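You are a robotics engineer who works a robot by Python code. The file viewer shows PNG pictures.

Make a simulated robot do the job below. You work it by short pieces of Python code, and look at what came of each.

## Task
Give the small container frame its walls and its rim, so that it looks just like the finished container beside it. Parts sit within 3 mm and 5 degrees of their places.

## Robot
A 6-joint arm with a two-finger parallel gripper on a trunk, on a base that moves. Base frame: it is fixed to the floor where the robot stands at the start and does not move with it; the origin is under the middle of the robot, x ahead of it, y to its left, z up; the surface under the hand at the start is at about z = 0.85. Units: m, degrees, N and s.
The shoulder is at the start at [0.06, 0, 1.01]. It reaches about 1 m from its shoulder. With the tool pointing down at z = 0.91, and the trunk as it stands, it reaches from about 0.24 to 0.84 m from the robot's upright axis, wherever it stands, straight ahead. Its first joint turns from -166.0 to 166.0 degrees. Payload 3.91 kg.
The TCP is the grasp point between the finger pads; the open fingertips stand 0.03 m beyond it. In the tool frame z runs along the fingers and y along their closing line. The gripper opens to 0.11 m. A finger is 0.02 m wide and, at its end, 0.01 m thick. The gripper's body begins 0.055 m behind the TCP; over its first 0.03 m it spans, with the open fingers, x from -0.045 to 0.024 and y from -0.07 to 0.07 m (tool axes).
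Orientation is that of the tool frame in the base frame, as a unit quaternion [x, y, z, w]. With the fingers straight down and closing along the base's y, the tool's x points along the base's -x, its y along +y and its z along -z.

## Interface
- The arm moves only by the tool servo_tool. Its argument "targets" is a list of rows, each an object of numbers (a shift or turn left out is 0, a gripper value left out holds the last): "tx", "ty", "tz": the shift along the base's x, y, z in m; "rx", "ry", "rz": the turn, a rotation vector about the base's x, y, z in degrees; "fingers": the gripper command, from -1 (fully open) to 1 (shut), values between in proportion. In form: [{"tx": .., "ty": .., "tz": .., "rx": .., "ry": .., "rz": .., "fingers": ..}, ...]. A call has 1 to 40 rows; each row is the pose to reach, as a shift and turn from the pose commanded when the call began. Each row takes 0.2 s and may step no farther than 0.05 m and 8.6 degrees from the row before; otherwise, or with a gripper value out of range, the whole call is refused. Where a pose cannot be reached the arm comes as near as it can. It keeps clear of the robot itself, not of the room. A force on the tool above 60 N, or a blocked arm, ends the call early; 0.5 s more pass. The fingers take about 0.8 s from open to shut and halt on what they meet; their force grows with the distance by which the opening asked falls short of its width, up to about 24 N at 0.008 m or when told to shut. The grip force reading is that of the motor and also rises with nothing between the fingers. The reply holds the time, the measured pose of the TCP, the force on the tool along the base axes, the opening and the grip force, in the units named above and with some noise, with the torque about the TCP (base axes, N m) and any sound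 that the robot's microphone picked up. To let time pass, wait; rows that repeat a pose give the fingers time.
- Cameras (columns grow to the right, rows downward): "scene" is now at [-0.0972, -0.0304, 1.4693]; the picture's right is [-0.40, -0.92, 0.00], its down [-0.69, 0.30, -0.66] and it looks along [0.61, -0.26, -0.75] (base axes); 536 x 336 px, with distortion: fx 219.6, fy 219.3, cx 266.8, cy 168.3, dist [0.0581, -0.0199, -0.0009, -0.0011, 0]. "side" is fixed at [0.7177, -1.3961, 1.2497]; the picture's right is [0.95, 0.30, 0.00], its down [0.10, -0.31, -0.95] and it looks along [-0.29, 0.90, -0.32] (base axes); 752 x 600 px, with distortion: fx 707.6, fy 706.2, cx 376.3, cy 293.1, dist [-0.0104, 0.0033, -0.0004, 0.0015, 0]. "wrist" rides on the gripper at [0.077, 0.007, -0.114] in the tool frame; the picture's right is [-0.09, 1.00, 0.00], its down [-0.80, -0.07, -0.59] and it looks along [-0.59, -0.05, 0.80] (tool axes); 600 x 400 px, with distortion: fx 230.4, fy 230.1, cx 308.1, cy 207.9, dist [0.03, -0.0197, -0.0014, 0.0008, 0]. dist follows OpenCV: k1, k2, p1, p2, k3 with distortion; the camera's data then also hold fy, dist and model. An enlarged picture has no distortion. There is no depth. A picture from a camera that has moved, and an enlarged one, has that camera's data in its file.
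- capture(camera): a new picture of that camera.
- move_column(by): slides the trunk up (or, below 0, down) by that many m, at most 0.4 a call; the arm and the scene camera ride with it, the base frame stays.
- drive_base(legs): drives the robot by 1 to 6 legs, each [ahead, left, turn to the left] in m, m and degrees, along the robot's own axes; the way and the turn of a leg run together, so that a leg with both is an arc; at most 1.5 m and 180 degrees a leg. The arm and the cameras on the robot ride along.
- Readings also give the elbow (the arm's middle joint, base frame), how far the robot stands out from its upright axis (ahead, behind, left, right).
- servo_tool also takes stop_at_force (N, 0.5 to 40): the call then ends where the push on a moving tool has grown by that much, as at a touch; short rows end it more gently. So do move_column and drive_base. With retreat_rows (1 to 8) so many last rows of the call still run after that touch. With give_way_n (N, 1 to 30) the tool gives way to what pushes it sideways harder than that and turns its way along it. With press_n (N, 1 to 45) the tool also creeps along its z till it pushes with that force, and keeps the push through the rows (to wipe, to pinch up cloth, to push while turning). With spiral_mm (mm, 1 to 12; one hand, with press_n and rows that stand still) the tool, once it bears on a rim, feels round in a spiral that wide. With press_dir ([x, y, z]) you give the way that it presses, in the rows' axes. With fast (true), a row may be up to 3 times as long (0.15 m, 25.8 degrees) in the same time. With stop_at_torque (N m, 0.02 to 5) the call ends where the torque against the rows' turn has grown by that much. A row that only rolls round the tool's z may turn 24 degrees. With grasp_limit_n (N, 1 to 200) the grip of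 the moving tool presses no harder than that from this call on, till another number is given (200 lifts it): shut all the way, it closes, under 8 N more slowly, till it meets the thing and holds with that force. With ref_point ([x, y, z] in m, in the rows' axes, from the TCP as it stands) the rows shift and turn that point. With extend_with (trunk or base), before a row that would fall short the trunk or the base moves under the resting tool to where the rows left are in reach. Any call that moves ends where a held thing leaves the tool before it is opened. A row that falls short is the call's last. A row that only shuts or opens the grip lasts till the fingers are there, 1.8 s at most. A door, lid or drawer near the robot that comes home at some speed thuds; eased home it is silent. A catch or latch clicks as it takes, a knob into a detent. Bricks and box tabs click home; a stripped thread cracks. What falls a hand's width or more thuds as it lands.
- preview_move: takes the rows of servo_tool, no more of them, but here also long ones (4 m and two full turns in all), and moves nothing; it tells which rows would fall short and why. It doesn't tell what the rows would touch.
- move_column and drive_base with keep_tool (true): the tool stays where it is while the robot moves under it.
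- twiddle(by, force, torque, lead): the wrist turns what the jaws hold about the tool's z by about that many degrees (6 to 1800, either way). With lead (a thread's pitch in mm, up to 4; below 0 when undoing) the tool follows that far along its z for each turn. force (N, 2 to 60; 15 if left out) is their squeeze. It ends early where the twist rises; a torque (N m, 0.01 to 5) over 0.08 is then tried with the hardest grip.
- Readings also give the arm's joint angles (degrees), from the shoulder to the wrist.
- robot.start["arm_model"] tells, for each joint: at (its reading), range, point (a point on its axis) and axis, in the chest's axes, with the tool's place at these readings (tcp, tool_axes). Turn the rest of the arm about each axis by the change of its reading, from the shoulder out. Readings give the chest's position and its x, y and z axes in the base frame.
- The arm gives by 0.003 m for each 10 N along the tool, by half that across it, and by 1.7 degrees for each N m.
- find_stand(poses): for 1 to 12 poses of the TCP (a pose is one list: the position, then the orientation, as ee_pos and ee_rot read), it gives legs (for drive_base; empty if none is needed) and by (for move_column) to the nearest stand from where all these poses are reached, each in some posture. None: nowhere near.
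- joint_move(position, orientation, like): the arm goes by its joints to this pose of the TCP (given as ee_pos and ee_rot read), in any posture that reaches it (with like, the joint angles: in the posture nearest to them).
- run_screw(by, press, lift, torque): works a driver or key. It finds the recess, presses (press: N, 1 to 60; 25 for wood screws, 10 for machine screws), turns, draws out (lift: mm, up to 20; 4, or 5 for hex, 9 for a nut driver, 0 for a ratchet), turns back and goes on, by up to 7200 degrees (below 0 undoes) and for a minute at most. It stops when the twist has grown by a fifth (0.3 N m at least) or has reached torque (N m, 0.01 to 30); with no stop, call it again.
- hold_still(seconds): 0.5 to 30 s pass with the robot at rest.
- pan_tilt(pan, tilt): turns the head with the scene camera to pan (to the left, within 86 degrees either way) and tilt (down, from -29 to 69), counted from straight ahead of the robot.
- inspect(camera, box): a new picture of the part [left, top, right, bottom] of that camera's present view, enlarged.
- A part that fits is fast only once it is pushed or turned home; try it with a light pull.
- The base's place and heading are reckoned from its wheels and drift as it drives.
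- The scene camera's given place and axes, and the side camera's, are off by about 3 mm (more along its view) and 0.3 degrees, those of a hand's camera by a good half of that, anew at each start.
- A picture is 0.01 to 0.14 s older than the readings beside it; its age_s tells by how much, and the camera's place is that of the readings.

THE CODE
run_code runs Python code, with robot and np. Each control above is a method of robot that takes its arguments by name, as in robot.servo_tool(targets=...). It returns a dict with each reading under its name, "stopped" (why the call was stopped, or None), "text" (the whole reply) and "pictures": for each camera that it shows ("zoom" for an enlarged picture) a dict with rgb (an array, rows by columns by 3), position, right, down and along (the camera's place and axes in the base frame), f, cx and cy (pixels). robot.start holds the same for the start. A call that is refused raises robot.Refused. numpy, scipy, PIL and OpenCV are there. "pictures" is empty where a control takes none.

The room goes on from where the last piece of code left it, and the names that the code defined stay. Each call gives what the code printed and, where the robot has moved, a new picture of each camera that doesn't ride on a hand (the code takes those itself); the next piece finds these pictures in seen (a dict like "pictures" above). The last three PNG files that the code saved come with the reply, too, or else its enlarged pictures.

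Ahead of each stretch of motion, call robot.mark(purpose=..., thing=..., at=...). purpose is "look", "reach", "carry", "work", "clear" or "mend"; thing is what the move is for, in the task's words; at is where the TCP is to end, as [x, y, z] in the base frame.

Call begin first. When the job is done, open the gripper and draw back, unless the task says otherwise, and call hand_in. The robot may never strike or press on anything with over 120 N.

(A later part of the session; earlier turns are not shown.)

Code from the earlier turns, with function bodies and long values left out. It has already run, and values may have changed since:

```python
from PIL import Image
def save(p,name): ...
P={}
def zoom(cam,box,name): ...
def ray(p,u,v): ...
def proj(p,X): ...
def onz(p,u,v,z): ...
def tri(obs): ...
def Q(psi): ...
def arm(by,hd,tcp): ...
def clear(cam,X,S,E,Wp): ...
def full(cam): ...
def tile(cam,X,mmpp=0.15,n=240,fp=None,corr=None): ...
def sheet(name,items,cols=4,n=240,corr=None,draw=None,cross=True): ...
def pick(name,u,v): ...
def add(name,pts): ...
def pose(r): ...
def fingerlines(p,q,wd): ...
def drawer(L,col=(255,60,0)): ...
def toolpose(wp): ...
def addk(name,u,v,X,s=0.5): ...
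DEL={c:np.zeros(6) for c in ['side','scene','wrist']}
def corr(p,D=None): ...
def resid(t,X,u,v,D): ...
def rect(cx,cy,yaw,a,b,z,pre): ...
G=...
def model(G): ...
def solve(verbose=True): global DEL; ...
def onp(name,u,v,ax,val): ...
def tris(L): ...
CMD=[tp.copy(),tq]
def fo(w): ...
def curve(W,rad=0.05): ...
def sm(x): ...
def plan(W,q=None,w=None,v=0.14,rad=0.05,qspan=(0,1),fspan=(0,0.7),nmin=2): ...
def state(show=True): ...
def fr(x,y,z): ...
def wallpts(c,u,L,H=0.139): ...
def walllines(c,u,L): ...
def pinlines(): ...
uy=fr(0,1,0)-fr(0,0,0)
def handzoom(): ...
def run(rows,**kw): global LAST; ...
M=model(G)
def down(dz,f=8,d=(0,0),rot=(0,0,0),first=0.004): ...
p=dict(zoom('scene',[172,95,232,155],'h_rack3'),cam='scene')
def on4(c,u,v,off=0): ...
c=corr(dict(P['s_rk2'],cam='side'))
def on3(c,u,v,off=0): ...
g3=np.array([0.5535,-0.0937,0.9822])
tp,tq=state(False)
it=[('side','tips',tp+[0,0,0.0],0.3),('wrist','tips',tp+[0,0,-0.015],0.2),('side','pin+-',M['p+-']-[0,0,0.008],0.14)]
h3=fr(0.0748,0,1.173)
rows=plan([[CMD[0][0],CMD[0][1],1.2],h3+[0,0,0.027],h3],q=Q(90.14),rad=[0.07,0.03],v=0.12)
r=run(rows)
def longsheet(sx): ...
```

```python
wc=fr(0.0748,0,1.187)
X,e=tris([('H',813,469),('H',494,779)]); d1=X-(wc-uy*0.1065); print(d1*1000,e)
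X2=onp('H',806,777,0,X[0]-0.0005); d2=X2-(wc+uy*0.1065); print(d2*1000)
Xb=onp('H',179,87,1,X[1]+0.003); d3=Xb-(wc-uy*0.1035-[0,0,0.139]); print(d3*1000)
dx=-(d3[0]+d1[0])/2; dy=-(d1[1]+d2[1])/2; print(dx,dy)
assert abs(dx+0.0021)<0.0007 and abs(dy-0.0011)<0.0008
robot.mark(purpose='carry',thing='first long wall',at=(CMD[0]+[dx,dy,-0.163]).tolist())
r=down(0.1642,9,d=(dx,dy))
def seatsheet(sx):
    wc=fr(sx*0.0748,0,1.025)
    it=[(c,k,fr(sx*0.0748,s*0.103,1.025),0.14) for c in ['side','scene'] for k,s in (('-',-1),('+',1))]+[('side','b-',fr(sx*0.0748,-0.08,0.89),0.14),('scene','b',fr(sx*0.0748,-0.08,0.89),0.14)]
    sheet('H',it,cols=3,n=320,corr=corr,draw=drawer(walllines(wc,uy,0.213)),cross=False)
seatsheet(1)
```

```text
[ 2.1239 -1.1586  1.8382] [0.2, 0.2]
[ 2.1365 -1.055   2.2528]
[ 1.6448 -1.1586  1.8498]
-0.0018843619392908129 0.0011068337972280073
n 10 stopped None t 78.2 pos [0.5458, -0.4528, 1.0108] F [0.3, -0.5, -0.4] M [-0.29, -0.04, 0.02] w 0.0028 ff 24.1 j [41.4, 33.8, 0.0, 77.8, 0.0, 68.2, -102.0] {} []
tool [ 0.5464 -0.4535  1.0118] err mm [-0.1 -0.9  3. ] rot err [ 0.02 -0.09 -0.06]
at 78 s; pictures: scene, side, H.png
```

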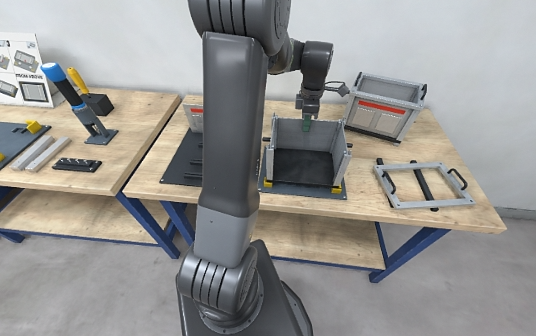

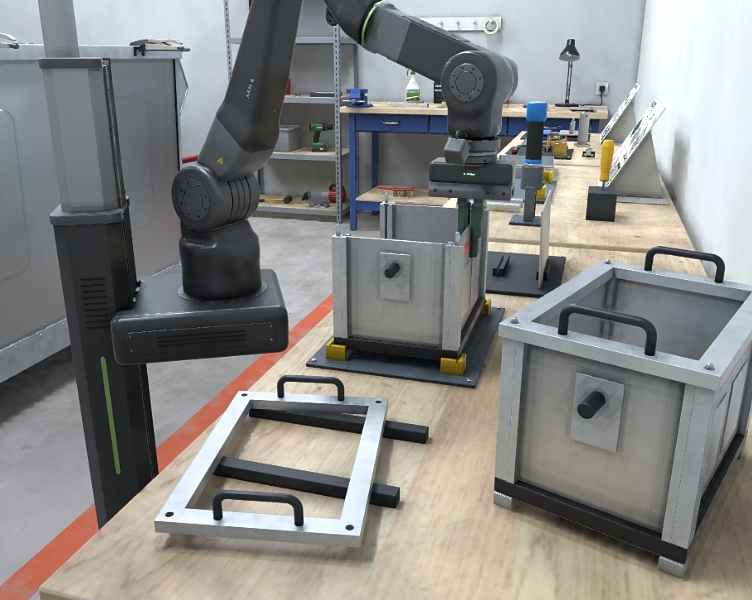

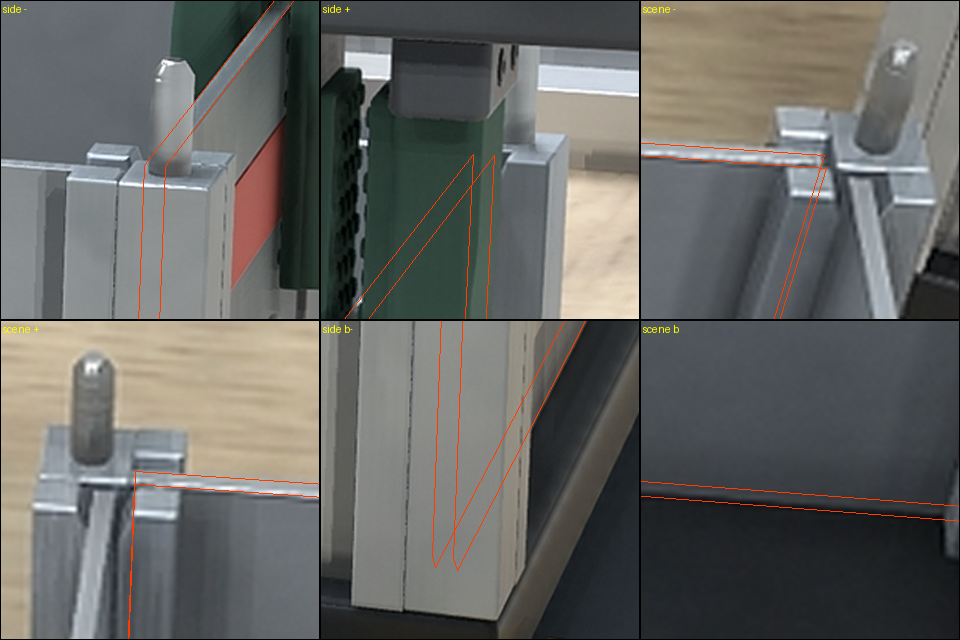

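```python
robot.mark(purpose='clear',thing='first long wall',at=CMD[0].tolist())
r=run([dict(fingers=fo(0.04))])
g4=np.array([0.6322,-0.0937,0.9822])
rows=plan([[CMD[0][0],CMD[0][1],1.125],[g4[0],g4[1],1.115],g4],q=Q(90.15),rad=[0.05,0.07],v=0.16)
robot.mark(purpose='reach',thing='second long wall',at=g4.tolist())
r=run(rows)
tp,tq=state(False)
it=[('side','tips',tp+[0,0,0.0],0.3),('wrist','tips',tp+[0,0,-0.015],0.2),('side','pin++',M['p++']-[0,0,0.008],0.14)]
sheet('D',it,cols=3,n=320,corr=corr,draw=drawer(fingerlines(tp,tq,r['grip_width']+0.0018)+pinlines()),cross=False)
```

```text
n 1 stopped None t 79.7 pos [0.5461, -0.4527, 1.0103] F [0.1, -0.7, 0.4] M [-0.01, -0.01, 0.01] w 0.0398 ff 0.0 j [41.4, 33.9, 0.0, 77.7, 0.0, 68.3, -102.0] {'mean force': [-0.15, -0.76, -0.61]} []
tool [ 0.5448 -0.4531  1.0109] err mm [-1.7 -0.4  2.1] rot err [-0.01  0.05 -0.08]
n 18 stopped None t 84.4 pos [0.631, -0.0944, 0.9814] F [-0.5, 0.3, 0.3] M [0.03, 0.0, 0.03] w 0.0398 ff 0.1 j [5.2, 45.8, 0.0, 61.9, -0.1, 72.2, -65.8] {} []
tool [ 0.6323 -0.0947  0.983 ] err mm [ 0.1 -1.   0.8] rot err [ 0.06  0.09 -0.23]
at 84 s; pictures: scene, side, D.png
```

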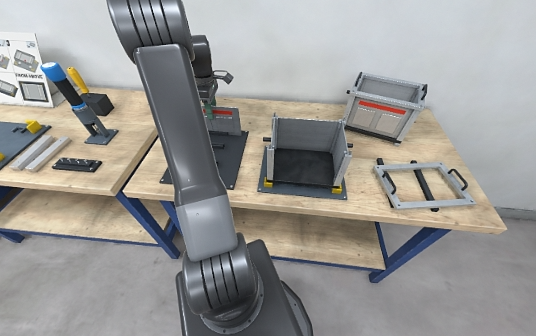

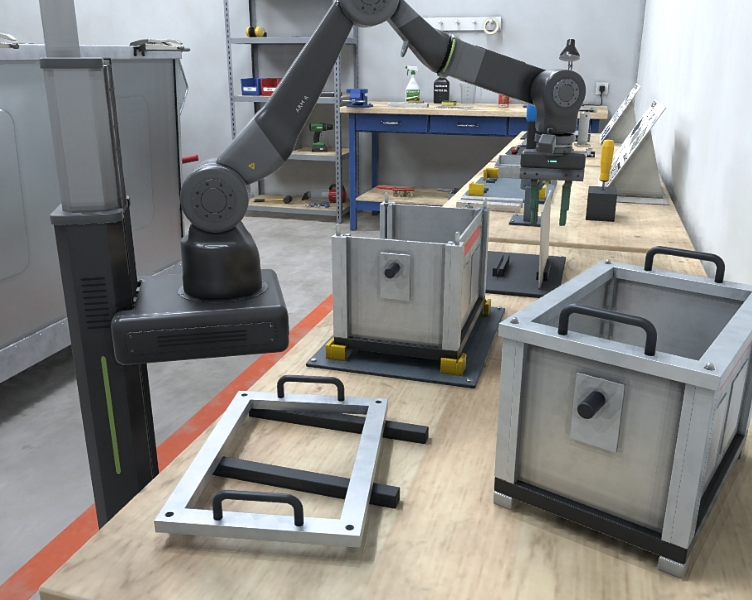

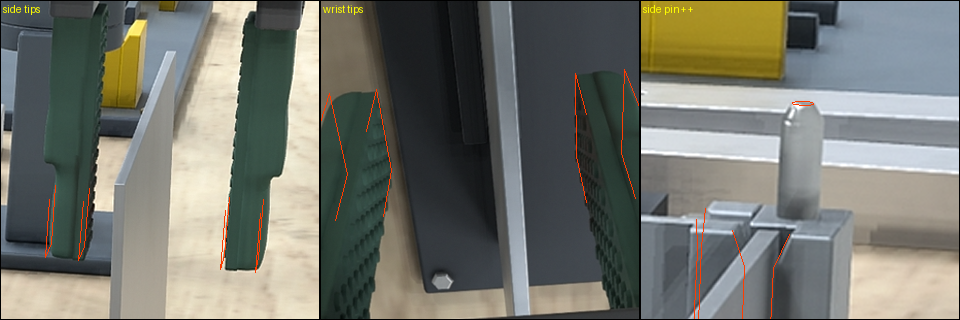

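```python
robot.mark(purpose='reach',thing='second long wall',at=g4.tolist())
r=run([dict(fingers=1.0)])
assert 0.002<r['grip_width']<0.0042 and abs(r['mean force'][0])<4
h4=fr(-0.0748-0.0012,0.0008,1.172)
rows=plan([[CMD[0][0],CMD[0][1],1.2],h4+[0,0,0.028],h4],q=Q(90.14),rad=[0.08,0.03],v=0.12)
print(robot.preview_move(targets=rows)['text'])
robot.mark(purpose='carry',thing='second long wall',at=fr(-0.0748,0,1.011).tolist())
r=run(rows)
longsheet(-1)
```

```text
n 1 stopped None t 85.1 pos [0.6309, -0.0944, 0.9818] F [-0.8, 0.7, 0.2] M [0.01, 0.07, 0.02] w 0.0027 ff 23.8 j [5.2, 45.8, 0.0, 61.8, 0.0, 72.4, -65.9] {'mean force': [-0.25, -0.38, -0.02]} []
tool [ 0.6317 -0.0952  0.983 ] err mm [-0.5 -1.5  0.8] rot err [ 0.01  0.22 -0.09]
every row is in reach
n 27 stopped None t 91.6 pos [0.3974, -0.4522, 1.1714] F [0.0, 0.0, -3.1] M [-0.03, 0.01, 0.01] w 0.0027 ff 24.0 j [46.0, 9.1, 0.0, 83.3, 0.0, 87.6, -106.6] {} []
tool [ 0.3982 -0.4526  1.1717] err mm [ 0.6  0.7 -0.3] rot err [-0.02  0.08 -0.18]
at 92 s; pictures: scene, side, H.png
```

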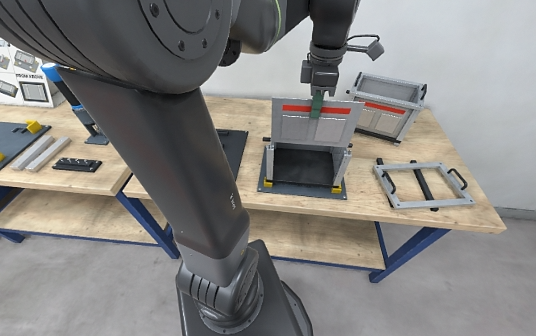

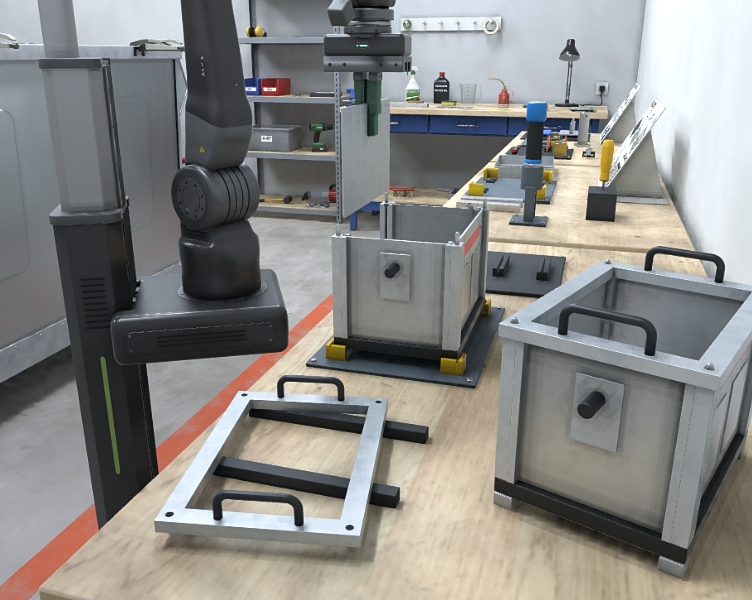

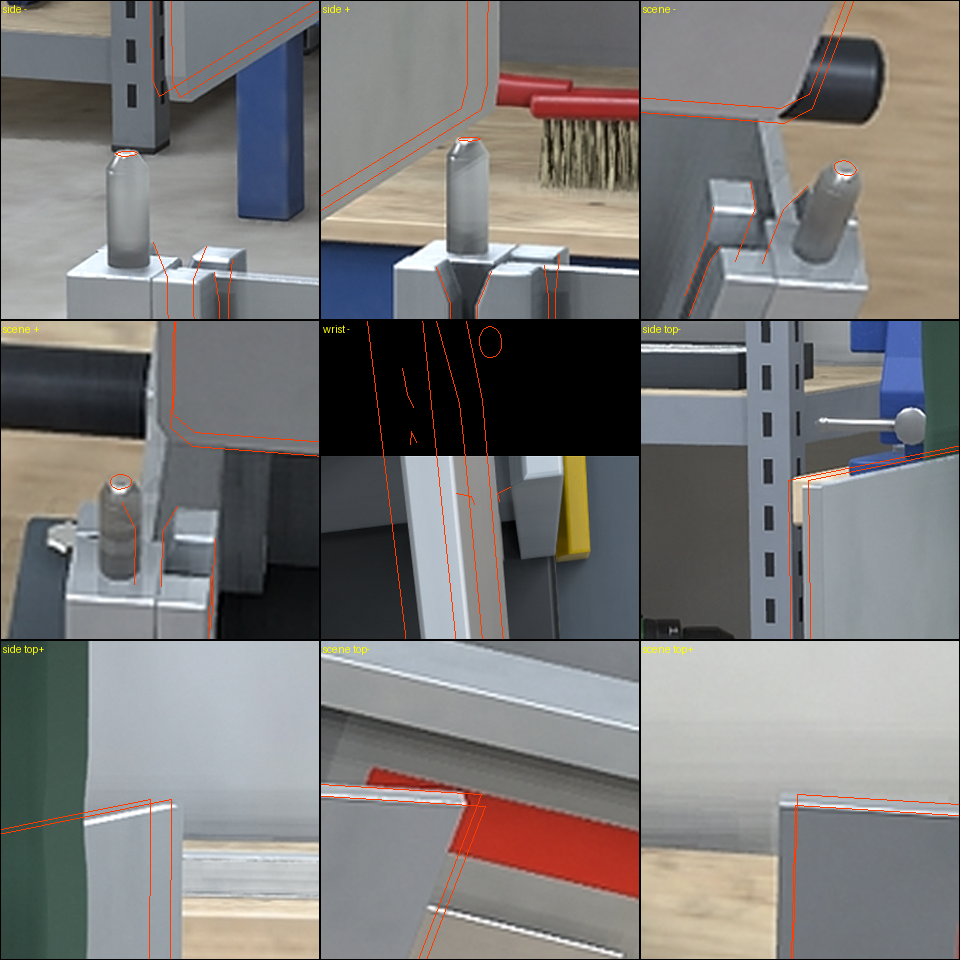

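```python
wc=fr(-0.0748,0,1.187)
X,e=tris([('H',812,486),('H',466,799)]); d1=X-(wc-uy*0.1065); print(d1*1000,e)
X2,e=tris([('H',173,804),('H',779,800)]); d2=X2-(wc+uy*0.1065); print(d2*1000,e)
Xb=onp('H',181,100,1,X[1]+0.003); d3=Xb-(wc-uy*0.1035-[0,0,0.139]); print(d3*1000)
Yb1=onp('H',805,83,0,X[0]-0.0015); Yb2=onp('H',159,425,0,X2[0]-0.0015); print((Yb1-(wc-uy*0.1065))*1000,(Yb2-(wc+uy*0.1065))*1000)
dx=-(d3[0]+d1[0]+d2[0])/3; dy=-(d1[1]+d2[1])/2+0.0003; print(dx,dy)
assert abs(dx+0.001)<0.0008 and abs(dy+0.002)<0.0008
robot.mark(purpose='carry',thing='second long wall',at=(CMD[0]+[dx,dy,-0.161]).tolist())
r=down(0.1622,9,d=(dx,dy))
seatsheet(-1)
```

```text
[ 1.2825  1.8943 -0.8272] [0.0, 0.0]
[ 0.9599  2.5151 -0.727 ] [0.1, 0.1]
[ 0.9473  1.8943 -0.7074]
[  -0.2175    1.791  -132.5813] [  -0.5401    1.7482 -136.3855]
-0.001063229108935008 -0.0019046582289039774
n 9 stopped None t 98.6 pos [0.3966, -0.4552, 1.0106] F [1.3, 1.1, -2.1] M [-0.16, 0.01, 0.09] w 0.0027 ff 23.6 j [46.4, 17.9, 0.0, 101.1, -0.1, 60.8, -107.1] {} []
tool [ 0.3948 -0.4546  1.0115] err mm [-1.7  0.6  1.7] rot err [ 0.03 -0.08 -0.1 ]
at 99 s; pictures: scene, side, H.png
```

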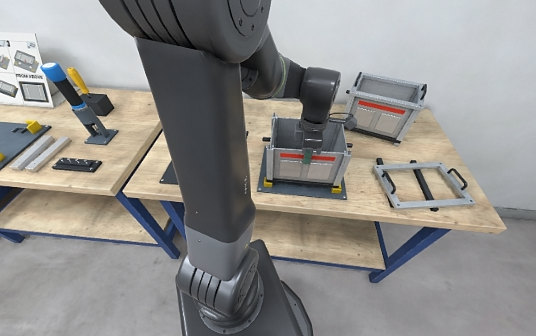

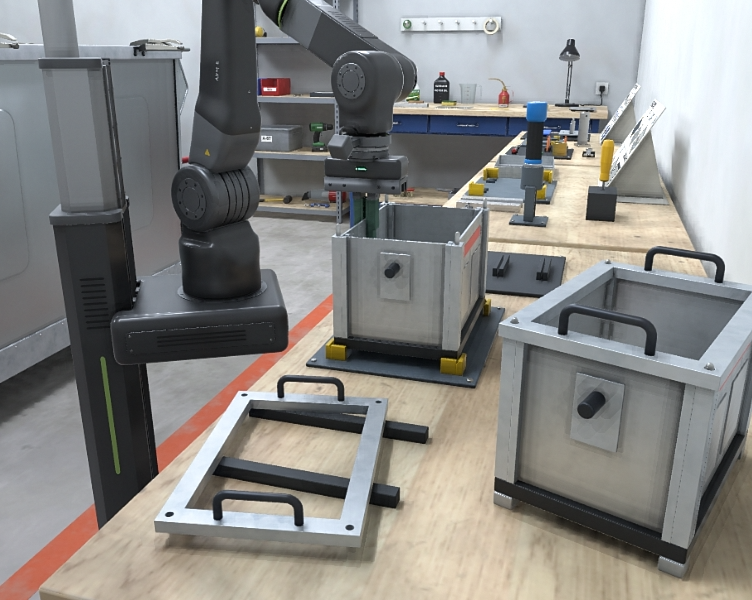

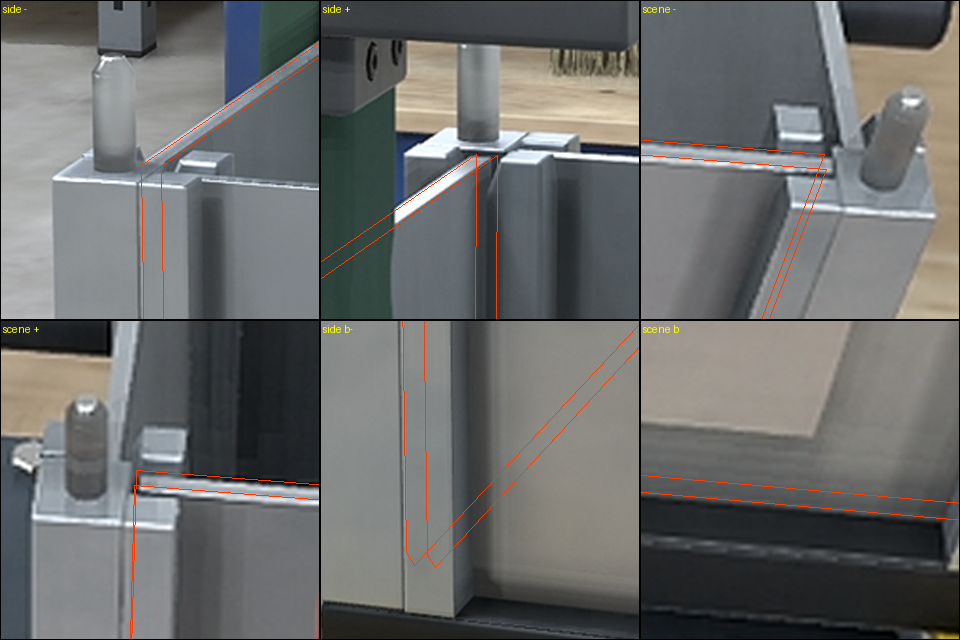

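```python
G2=dict(rx=0.446,ry=-0.846,ryaw=np.radians(10.4),rz=0.878)
Rr=rect(G2['rx'],G2['ry'],G2['ryaw'],G['pa'],G['pb'],G2['rz'],'r')
sheet('R',[(c,k,Rr[k],0.18) for c in ['side','scene'] for k in Rr],cols=4,n=250,corr=corr)
P['h_rim2']=dict(zoom('scene',[368,150,482,218],'h_rim2'),cam='scene')
```

```text
h_rim2 4.93 times; it has an f, cx and cy of its own 1082.5 -492.0 89.2 (332, 536, 3)
at 99 s; pictures: R.png, h_rim2.png
```

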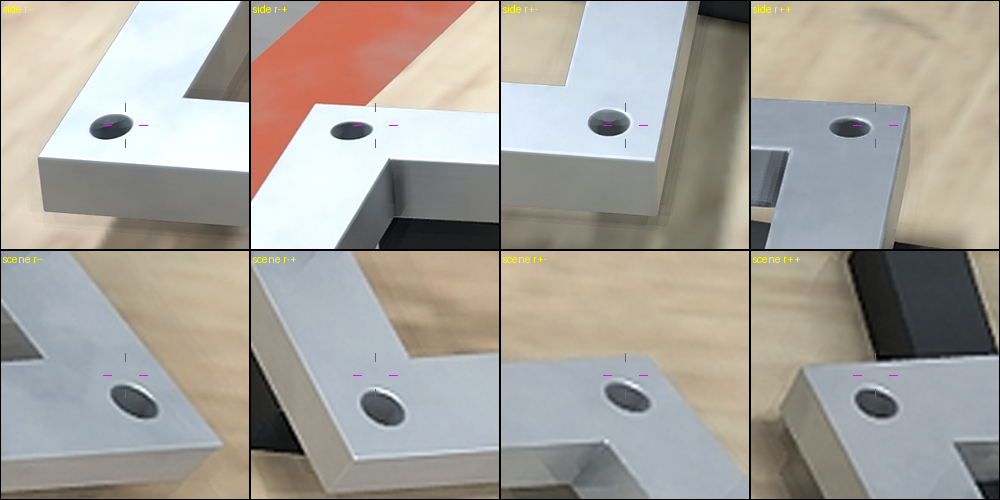

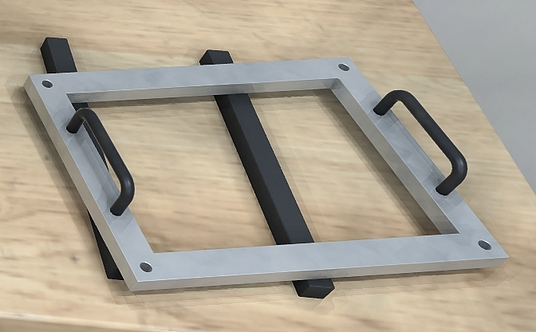

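```python
print([tris([('R',*a),('R',*b)]) for a,b in [((111,126),(134,400)),((351,130),(383,407)),((609,122),(627,396)),((851,127),(876,402))]])
G.update(G2); Gold=dict(G); DELold={k:v.copy() for k,v in DEL.items()}
add('R',[(111,126),(351,130),(609,122),(851,127),(134,400),(383,407),(627,396),(876,402)])
solve()
M=model(G)
def rimloc(X):
    c,s=np.cos(G['ryaw']),np.sin(G['ryaw']); d=np.array(X)-[G['rx'],G['ry'],G['rz']]; return np.round(np.array([c*d[0]+s*d[1],-s*d[0]+c*d[1],d[2]])*1000,1)
for uv in [(38,157),(184,97),(315,103),(389,158),(655,160),(566,85),(910,106),(790,149),(222,444),(45,358),(354,459),(410,357),(606,443),(805,368),(955,442)]:
    print(uv,rimloc(onp('R',*uv,2,G['rz'])))
a=onp('R',655,160,2,G['rz']); print('thick',a-onp('R',657,215,1,a[1]))
c=corr(P['h_rim2'])
for uv in [(207,50),(228,51),(305,288),(333,286),(46,38),(66,39)]:
    print('bar',rimloc(onz(c,*uv,G['rz']-0.01)))
c=corr(dict(P['s_rim'],cam='side'))
a=onz(c,640,376,G['rz']-0.01); o,d=ray(c,640,408); print('bar bottom',a,o+d*(a[1]-o[1])/d[1])
```

```text
[(array([ 0.386 , -0.9713,  0.8767]), [0.7, 0.7]), (array([ 0.3438, -0.7491,  0.8763]), [0.5, 0.5]), (array([ 0.5392, -0.9425,  0.877 ]), [0.5, 0.5]), (array([ 0.4972, -0.7201,  0.8765]), [0.3, 0.3])]
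side [-16.8817   2.3673  -5.3796] [-0.0071  0.7409  0.1805]
scene [-1.7514  4.569   0.4446] [-0.2278 -0.0982 -0.3813]
wrist [-1.7547 -0.2421  0.7695] [-0.0577  0.0639  0.0545]
{'fx': (0.4731, 1.2), 'fy': (-0.4536, 1.9), 'fyaw': (0.0016, 2.3), 'pa': (0.0779, 0.3), 'pb': (0.113, 0.5), 'pz': (1.0419, 0.6), 'bx': (0.4733, 1.2), 'by': (-0.4535, 1.9), 'byaw': (0.002, 2.3), 'ba': (0.1059, 0.5), 'bb': (0.1409, 0.6), 'bz': (0.859, 1.3), 'kx': (0.5127, 0.9), 'ky': (-0.094, 0.8), 'kyaw': (0.0009, 2.8), 'ka': (0.1458, 0.6), 'kb': (0.1211, 0.5), 'kz': (0.8607, 1.3), 'wz': (0.9967, 0.7), 'Ls': (0.1427, 0.7), 'Ll': (0.2127, 0.9), 'wx1': (0.3852, 0.5), 'wy1': (-0.0939, 0.6), 'wyaw1': (0.0021, 3.4), 'wx2': (0.4651, 0.7), 'wy2': (-0.094, 0.7), 'wyaw2': (0.002, 3.4), 'wx3': (0.5576, 1.0), 'wy3': (-0.0936, 0.8), 'wyaw3': (0.002, 2.7), 'wx4': (0.6273, 1.2), 'wy4': (-0.0936, 0.9), 'wyaw4': (0.0021, 2.7), 'rx': (0.441, 1.9), 'ry': (-0.8448, 3.4), 'ryaw': (0.187, 2.3), 'rz': (0.8764, 1.3)}
[]
[[-0.2, -0.1], [0.0, -0.4], [0.1, 0.3], [-0.0, 0.1], [0.0, 0.3], [-0.1, -0.2]] cost 13.585484715405487 129
(38, 157) [ -87.4 -122.9    0. ]
(184, 97) [ -68.  -103.1    0. ]
(315, 103) [-87.5 122.6   0. ]
(389, 158) [-68.  102.9   0. ]
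(655, 160) [  87.6 -122.3    0. ]
(566, 85) [  68.5 -102.9    0. ]
(910, 106) [ 87.9 122.4   0. ]
(790, 149) [ 68.1 103.4   0. ]
(222, 444) [ -88.  -122.4    0. ]
(45, 358) [ -68.3 -103.     0. ]
(354, 459) [-88.2 123.2   0. ]
(410, 357) [-68.4 103.4   0. ]
(606, 443) [  67.4 -102.8    0. ]
(805, 368) [ 86.9 122.6   0. ]
(955, 442) [ 67.7 102.9   0. ]
thick [-0.0003  0.      0.0117]
bar [110.7 -30.3 -10. ]
bar [108.5 -45.8 -10. ]
bar [-95.3  11.9 -10. ]
bar [-95.2  -6.7 -10. ]
bar [132.1  87.5 -10. ]
bar [129.9  72.5 -10. ]
bar bottom [ 0.559  -0.8735  0.8664] [ 0.5591 -0.8735  0.8527]
at 99 s; pictures: none, as the robot has not moved
```

```python
c=corr(dict(P['s0'],cam='side')); hc=corr(dict(P['h1'],cam='scene'))
for uv in [(500,326),(718,374),(606,262)]: print('fin rim top',onz(c,*uv,1.032))
for uv in [(494,503),(512,509),(684,578)]: print('fin foot',onz(c,*uv,0.851))
def rw(x,y,z):
    c_,s_=np.cos(G['ryaw']),np.sin(G['ryaw']); return np.array([G['rx']+c_*x-s_*y,G['ry']+s_*x+c_*y,z])
it=[(cam,k,X,0.14) for cam in ['side','scene'] for k,X in [('bar2 far',[0.559,-0.8735,0.858]),('bar1 far',[0.558,-0.755,0.858]),('plate',M['b--']+[-0.006,-0.006,-0.005])]]
sheet('T',it,cols=3,n=320,corr=corr)
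print(rw(0.078,0,0.8835))
```

```text
fin rim top [ 0.6409 -0.8448  1.032 ]
fin rim top [ 0.803 -0.894  1.032]
fin rim top [ 0.7267 -0.6154  1.032 ]
fin foot [ 0.6445 -0.8357  0.851 ]
fin foot [ 0.6616 -0.8401  0.851 ]
fin foot [ 0.8044 -0.8918  0.851 ]
[ 0.5176 -0.8303  0.8835]
at 99 s; pictures: T.png
```

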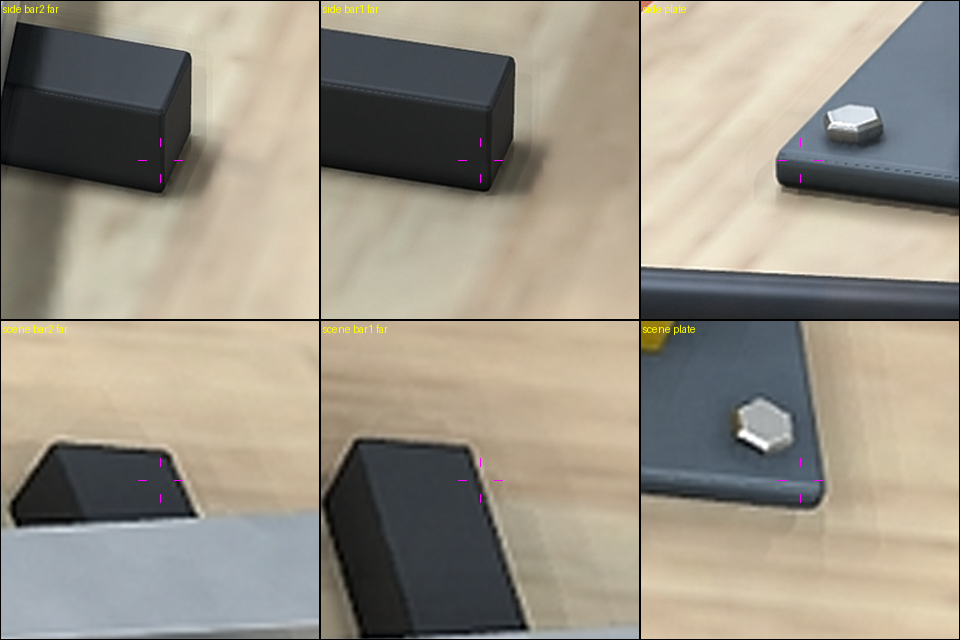

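```python
robot.mark(purpose='clear',thing='second long wall',at=CMD[0].tolist())
r=run([dict(fingers=fo(0.045))])
g5=rw(0.078,0,0.8838)+[-0.0008,0,0]
psi5=90+np.degrees(G['ryaw'])+0.1
rows=plan([[CMD[0][0],CMD[0][1],1.125],[0.47,-0.68,1.115],[g5[0],g5[1],1.0],g5],q=Q(psi5),rad=[0.05,0.1,0.06],qspan=(0.15,0.8),v=0.14)
print(robot.preview_move(targets=rows)['text'])
robot.mark(purpose='reach',thing='rim',at=g5.tolist())
r=run(rows)
tp,tq=state(False)
save(full('wrist'),'w.png')
it=[('side','tips',g5+[0,0,-0.015],0.22),('wrist','tips',tp+[0,0,-0.015],0.22),('scene','tips',g5+[0,0,-0.015],0.22)]
sheet('D',it,cols=3,n=330,corr=corr,draw=drawer(fingerlines(rw(0.078,0,0.8838),Q(psi5),r['grip_width']+0.0018)),cross=False)
```

```text
n 1 stopped None t 99.6 pos [0.3954, -0.4543, 1.0095] F [0.3, 0.5, -0.3] M [0.02, -0.02, -0.01] w 0.0451 ff 0.0 j [46.4, 18.1, 0.0, 101.1, -0.1, 60.8, -107.0] {'mean force': [0.33, 0.29, 0.3]} []
tool [ 0.3967 -0.4544  1.0105] err mm [0.2 0.8 0.7] rot err [0.08 0.03 0.04]
every row is in reach
n 23 stopped None t 105.2 pos [0.5169, -0.8305, 0.885] F [-0.5, -0.9, 0.0] M [0.05, -0.02, -0.03] w 0.0451 ff 0.1 j [74.2, 66.6, 0.0, 37.4, 0.3, 75.6, -145.8] {} []
tool [ 0.5175 -0.8305  0.8842] err mm [ 0.7 -0.2  0.4] rot err [ 0.05 -0.41 -0.06]
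at 105 s; pictures: scene, side, w.png, D.png
```

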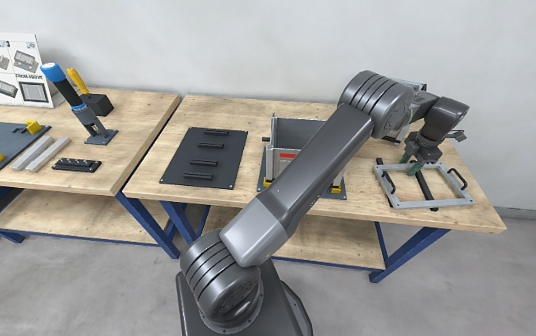

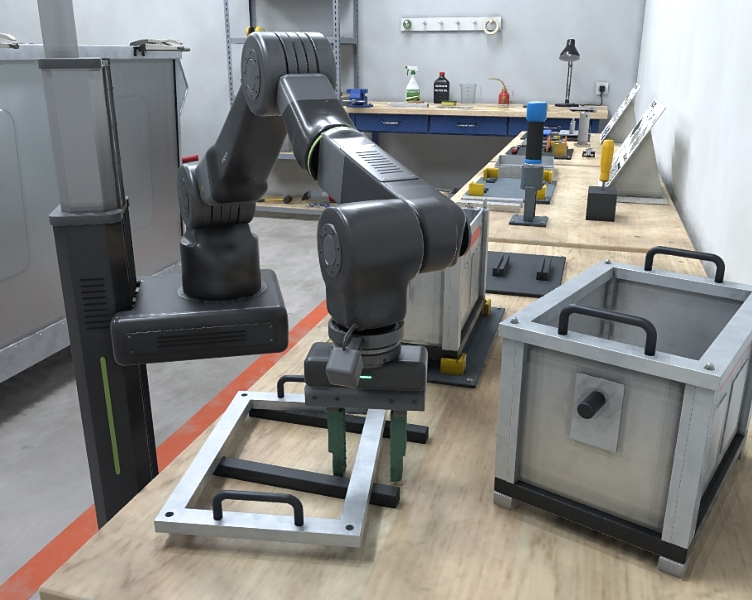

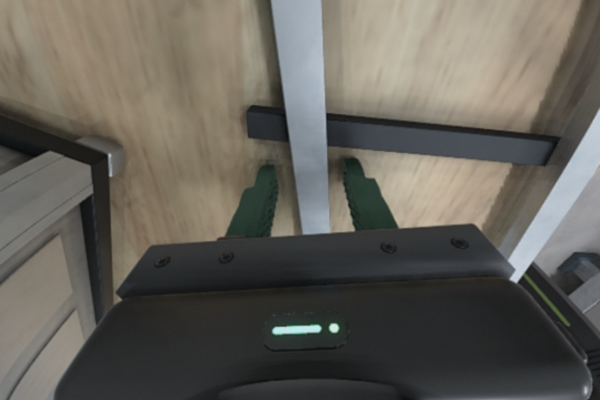

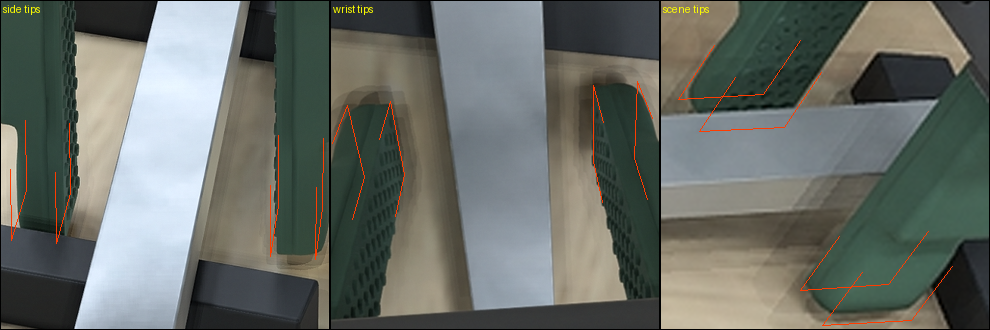

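```python
robot.mark(purpose='reach',thing='rim',at=g5.tolist())
r=run([dict(fingers=1.0)])
assert 0.017<r['grip_width']<0.022
robot.mark(purpose='carry',thing='rim',at=(g5+[0,0,0.01]).tolist())
r=run([dict(tz=0.003),dict(tz=0.007),dict(tz=0.010)])
Rr=rect(G['rx'],G['ry'],G['ryaw'],G['pa'],G['pb'],G['rz']+0.010,'r')
sheet('R',[(c,k,Rr[k],0.18) for c in ['side','scene'] for k in Rr],cols=4,n=250,corr=corr)
```

```text
n 1 stopped None t 106.2 pos [0.5165, -0.8304, 0.8851] F [0.0, -0.5, -0.9] M [-0.04, 0.06, -0.02] w 0.0195 ff 23.6 j [74.2, 66.6, 0.0, 37.3, 0.2, 75.9, -145.7] {'mean force': [-0.52, 0.17, 0.02]} []
tool [ 0.5162 -0.8312  0.8843] err mm [-0.6 -0.8  0.5] rot err [ 0.07 -0.21 -0.02]
n 3 stopped None t 107.5 pos [0.517, -0.8308, 0.8947] F [0.1, 0.0, -5.9] M [0.06, -0.28, -0.05] w 0.0202 ff 23.7 j [74.2, 65.9, 0.0, 37.0, 0.4, 77.0, -145.8] {} []
tool [ 0.5164 -0.8312  0.8945] err mm [-0.4 -0.9  0.7] rot err [ 0.35 -0.27 -0.03]
at 107 s; pictures: scene, side, R.png
```

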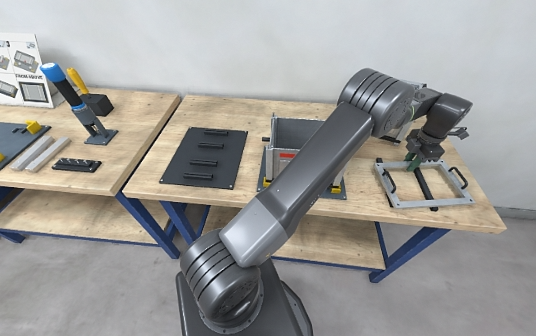

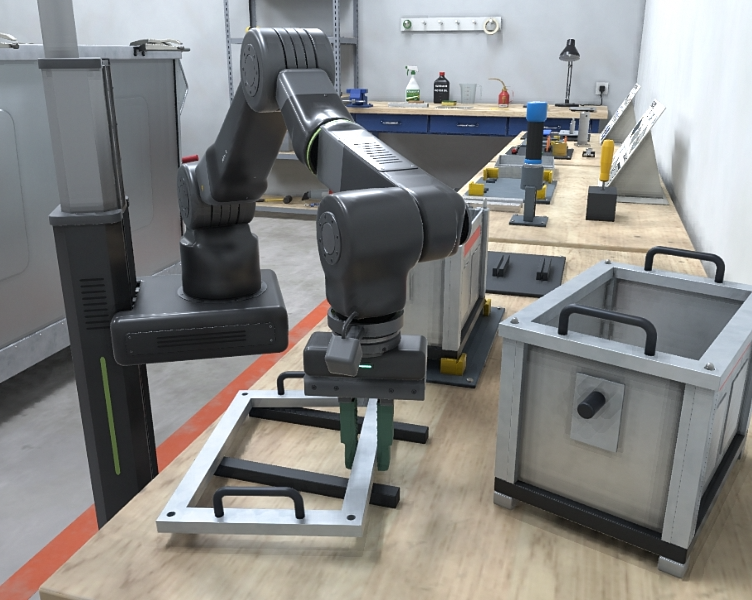

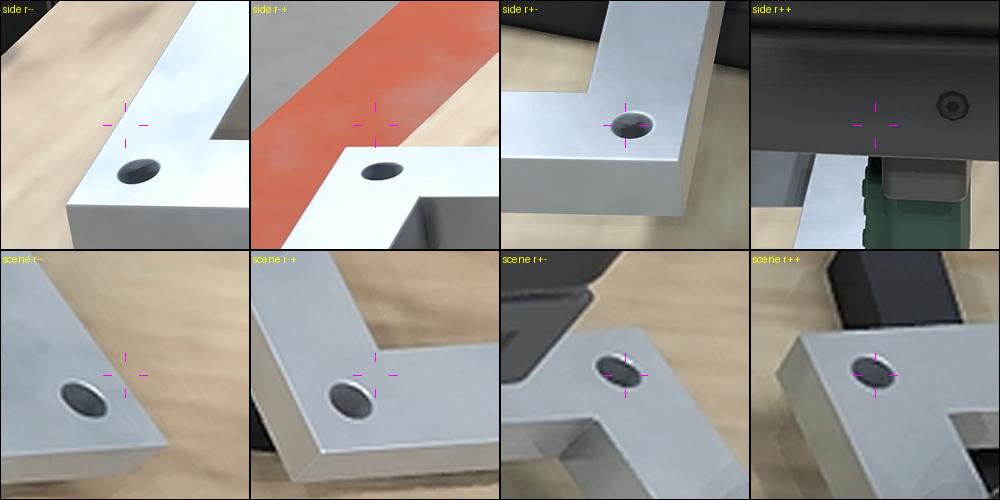

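```python
H=[tris([('R',*a),('R',*b)]) for a,b in [((139,171),(84,399)),((382,171),(350,401)),((631,125),(618,371))]]
print(H)
r=robot.hold_still(seconds=1.0); print(r['text'])
sheet('R2',[(c,k,Rr[k],0.18) for c in ['side'] for k in ['r--','r-+','r+-']]+[('side','under',rw(-0.07,-0.0,0.866),0.1)],cols=4,n=250,corr=corr)
```

```text
[(array([ 0.3868, -0.97  ,  0.8767]), [0.2, 0.2]), (array([ 0.3438, -0.7479,  0.8771]), [0.1, 0.1]), (array([ 0.5395, -0.9407,  0.8862]), [0.1, 0.1])]
time_s: 108.5
ee_pos: [0.5174, -0.831, 0.8948]
ee_rot: [0.771, -0.637, -0.001, -0.003]
wrist_force: [-0.2, 0.6, -5.7]
mean force: [-0.16, 0.0, -5.48]
moment: [0.06, -0.4, 0.01]
grip_width: 0.02
finger_force: 23.8
joint angles: [74.2, 65.9, 0.0, 36.9, 0.4, 77.1, -145.8]
elbow: [0.3183, -0.5442, 1.2309]
trunk travel left (down, up): [-0.425, 0.115]
robot x, y, heading: [0.0039, -0.3087, 29.4]
stands out: [0.3, 0.28, 0.28, 0.804]
chest position: [0.0045, -0.3132, 1.0095]
chest axes: [[0.8716, 0.4903, -0.0002], [-0.4903, 0.8716, 0.0031], [0.0017, -0.0026, 1.0]]
head pan, tilt: [-23.3, 48.4]
at 108 s; pictures: scene, side, R2.png
```

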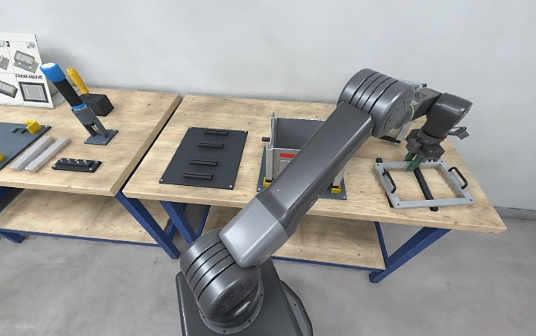

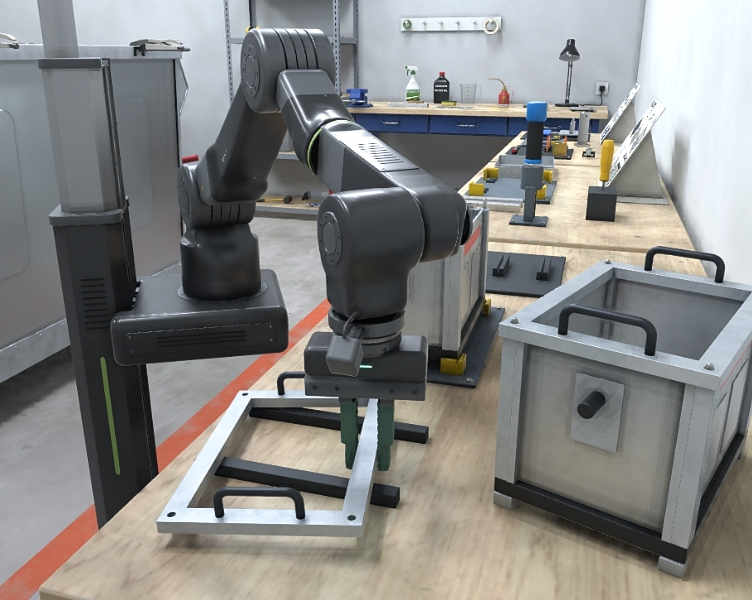

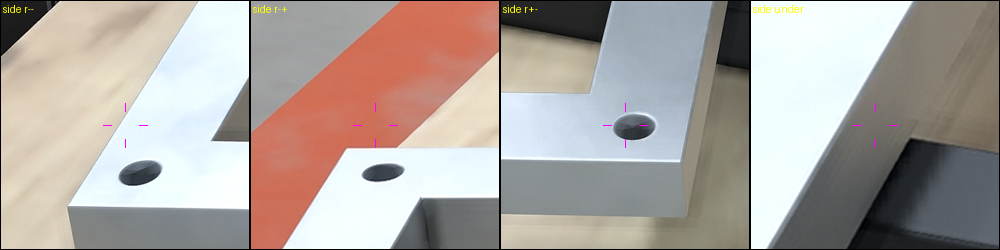

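```python
def rimzoom():
    a=robot.inspect(camera='wrist',box=[500,90,600,270])['pictures']['zoom']
    b=robot.inspect(camera='wrist',box=[255,130,365,240])['pictures']['zoom']
    return a,b
Z=[rimzoom()]
ax=np.array([-np.sin(G['ryaw']),np.cos(G['ryaw']),0])
rv=ax*3.5
robot.mark(purpose='carry',thing='rim',at=(CMD[0]+[0,0,0.008]).tolist())
r=run([dict(tz=0.008*k,rx=rv[0]*k,ry=rv[1]*k) for k in (0.2,0.5,0.8,1.0)])
Z.append(rimzoom())
r=robot.hold_still(seconds=1.5); print(r['mean force'],r['moment'],r['grip_width'])
Z.append(rimzoom())
im=np.vstack([np.hstack([z[0]['rgb'][:,150:450] for z in Z]),np.hstack([z[1]['rgb'][:,150:450] for z in Z])])
Image.fromarray(im).save('z.png'); print(Z[0][0]['f'],Z[0][1]['f'])
Rr=rect(G['rx'],G['ry'],G['ryaw'],G['pa'],G['pb'],G['rz']+0.018,'r')
sheet('R',[(c,k,Rr[k],0.18) for c in ['side','scene'] for k in Rr],cols=4,n=250,corr=corr)
```

```text
n 4 stopped None t 109.7 pos [0.5161, -0.8309, 0.9021] F [1.0, -0.1, -5.7] M [0.07, -0.34, -0.06] w 0.0214 ff 24.4 j [73.3, 66.6, 0.0, 34.9, -2.8, 80.5, -144.1] {} []
tool [ 0.5163 -0.8309  0.902 ] err mm [-0.5 -0.6  0.2] rot err [ 0.24  0.03 -0.18]
[0.03, -0.06, -5.45] [0.08, -0.33, 0.01] 0.0214
501.5 829.8
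at 111 s; pictures: scene, side, z.png, R.png
```

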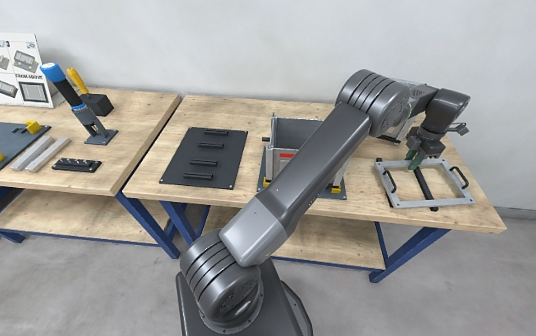

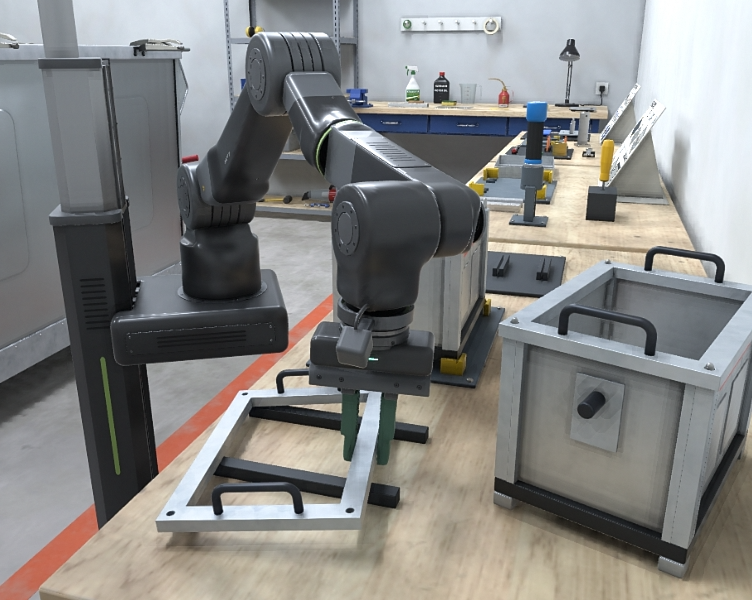

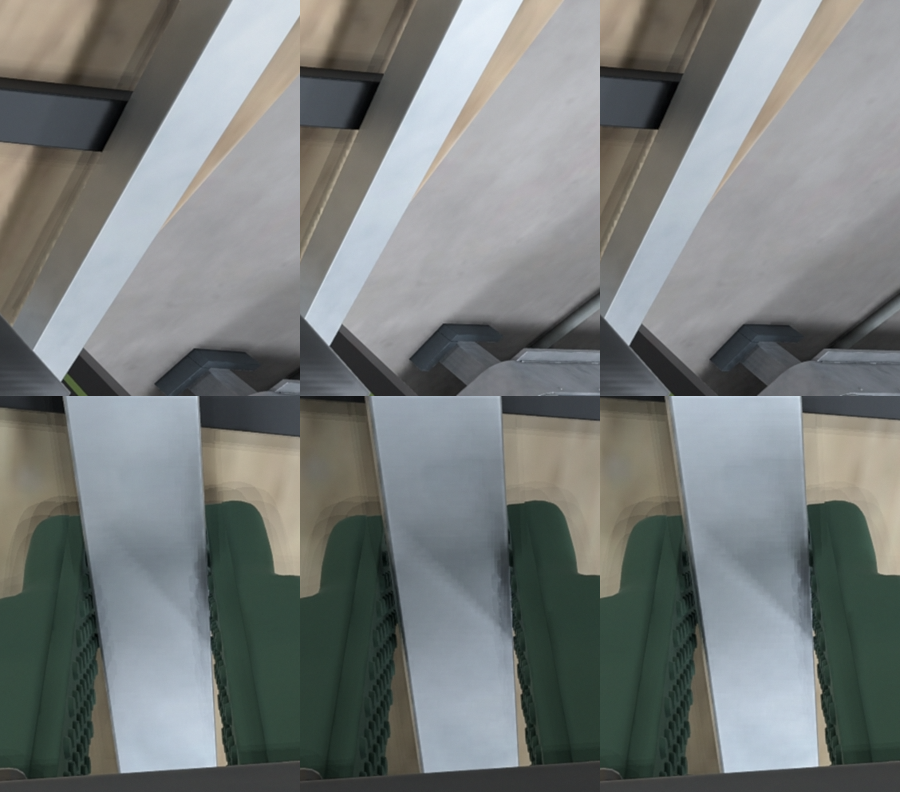

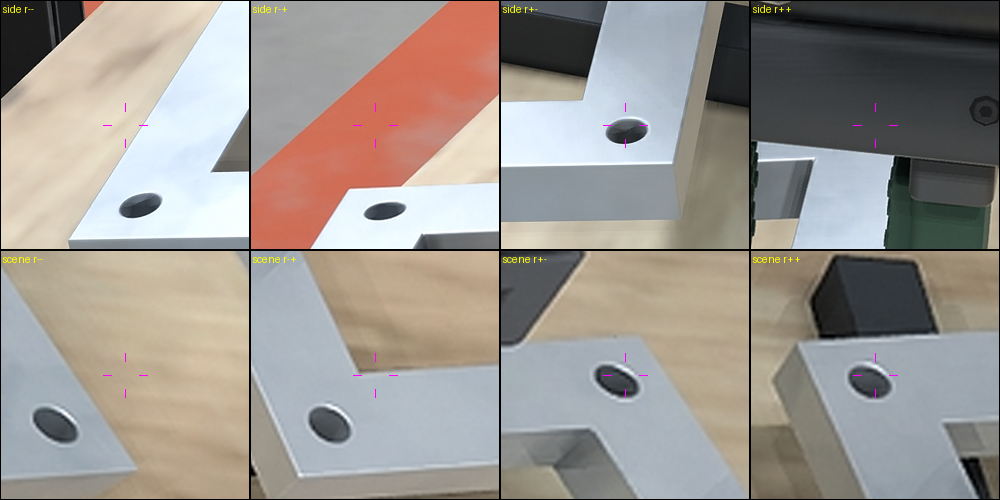

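```python
c=corr(dict(P['s_rim'],cam='side')); hc=corr(P['h_rim2'])
def onrim(c,u,v,yl):
    o,d=ray(c,u,v); n=ax; x0=rw(0,yl,G['rz']); return rimloc(o+d*((x0-o)@n)/(d@n))
print('legs base',rimloc(onz(c,196,431,G['rz'])),rimloc(onz(c,399,446,G['rz'])),rimloc(onz(c,354,127,G['rz'])),rimloc(onz(c,504,135,G['rz'])))
for uv in [(295,365),(295,388),(184,415),(207,415),(388,430),(411,430)]: print(uv,onrim(c,*uv,-0.113))
Rr=rect(G['rx'],G['ry'],G['ryaw'],G['pa'],G['pb'],G['rz']+0.018,'r')
print([tris([('R',*a),('R',*b)]) for a,b in [((140,205),(55,424)),((384,211),(330,424)),((626,130),(616,380))]])
P['s_h']=dict(zoom('side',[195,470,320,530],'s_h'),cam='side')
P['s_f']=dict(zoom('side',[325,385,410,475],'s_f'),cam='side')
```

```text
legs base [ -35.2 -112.6    0. ] [  34.9 -112.9    0. ] [-35.  113.2   0. ] [ 34.7 113.    0. ]
(295, 365) [   0.9 -113.    29.1]
(295, 388) [   0.4 -113.    20.1]
(184, 415) [ -38.7 -113.     6.4]
(207, 415) [ -30.7 -113.     7. ]
(388, 430) [  31.4 -113.     6.1]
(411, 430) [  39.2 -113.     6.8]
[(array([ 0.3862, -0.9698,  0.8772]), [0.1, 0.1]), (array([ 0.3439, -0.7479,  0.8772]), [0.0, 0.0]), (array([ 0.5385, -0.9407,  0.893 ]), [0.1, 0.1])]
s_h 5.99 times; it has an f, cx and cy of its own 4238.8 1090.1 -945.4 (599, 752, 3)
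s_f 6.63 times; it has an f, cx and cy of its own 4688.3 434.8 -610.1 (599, 752, 3)
at 111 s; pictures: s_h.png, s_f.png
```

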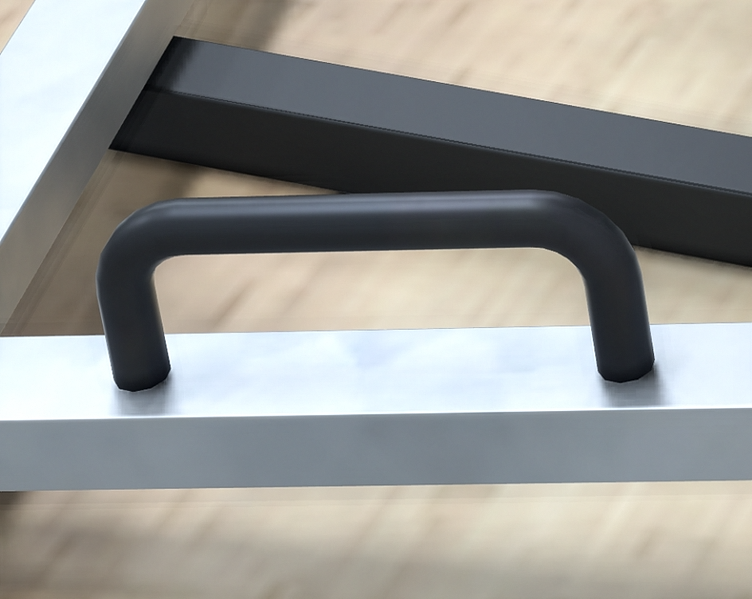

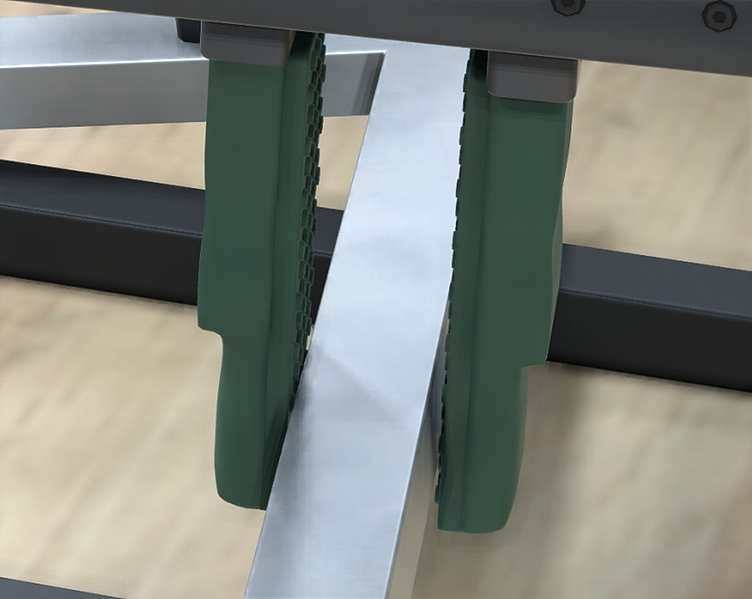

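```python
robot.mark(purpose='mend',thing='rim',at=g5.tolist())
r=run([dict(tz=-0.007*k,rx=-rv[0]*k,ry=-rv[1]*k) for k in (0.25,0.6,0.9,1.0,1.0,1.0)])
r=run([dict(tz=-0.005*k) for k in (0.5,1.0,1.0,1.0)])
r=run([dict(tz=-0.0055*k) for k in (0.5,1.0)])
```

```text
n 6 stopped None t 112.4 pos [0.5165, -0.831, 0.8955] F [-0.3, -0.3, -3.5] M [0.03, -0.09, -0.01] w 0.0202 ff 23.8 j [74.0, 66.0, 0.0, 36.7, -0.3, 77.5, -145.3] {'mean force': [-0.09, -0.22, -4.37]} []
tool [ 0.5161 -0.8326  0.8974] err mm [-0.7 -2.2  2.6] rot err [ 0.01  0.5  -0.15]
n 4 stopped None t 113.9 pos [0.5169, -0.8309, 0.8902] F [0.9, 0.0, -4.5] M [0.0, -0.14, 0.01] w 0.0199 ff 23.8 j [74.0, 66.2, 0.0, 37.1, -0.2, 76.8, -145.4] {'mean force': [0.67, -0.14, -3.85]} []
tool [ 0.5165 -0.831   0.8913] err mm [-0.3 -0.7  1.5] rot err [ 0.1   0.27 -0.02]
n 2 stopped None t 114.5 pos [0.5153, -0.8307, 0.8874] F [1.9, -0.1, 0.5] M [0.04, 0.06, 0.06] w 0.0198 ff 23.9 j [74.0, 66.5, 0.0, 37.2, -0.4, 76.6, -145.4] {} []
tool [ 0.5159 -0.8302  0.8865] err mm [-0.9  0.1  2.2] rot err [ 0.11  0.51 -0.02]
at 115 s; pictures: scene, side
```

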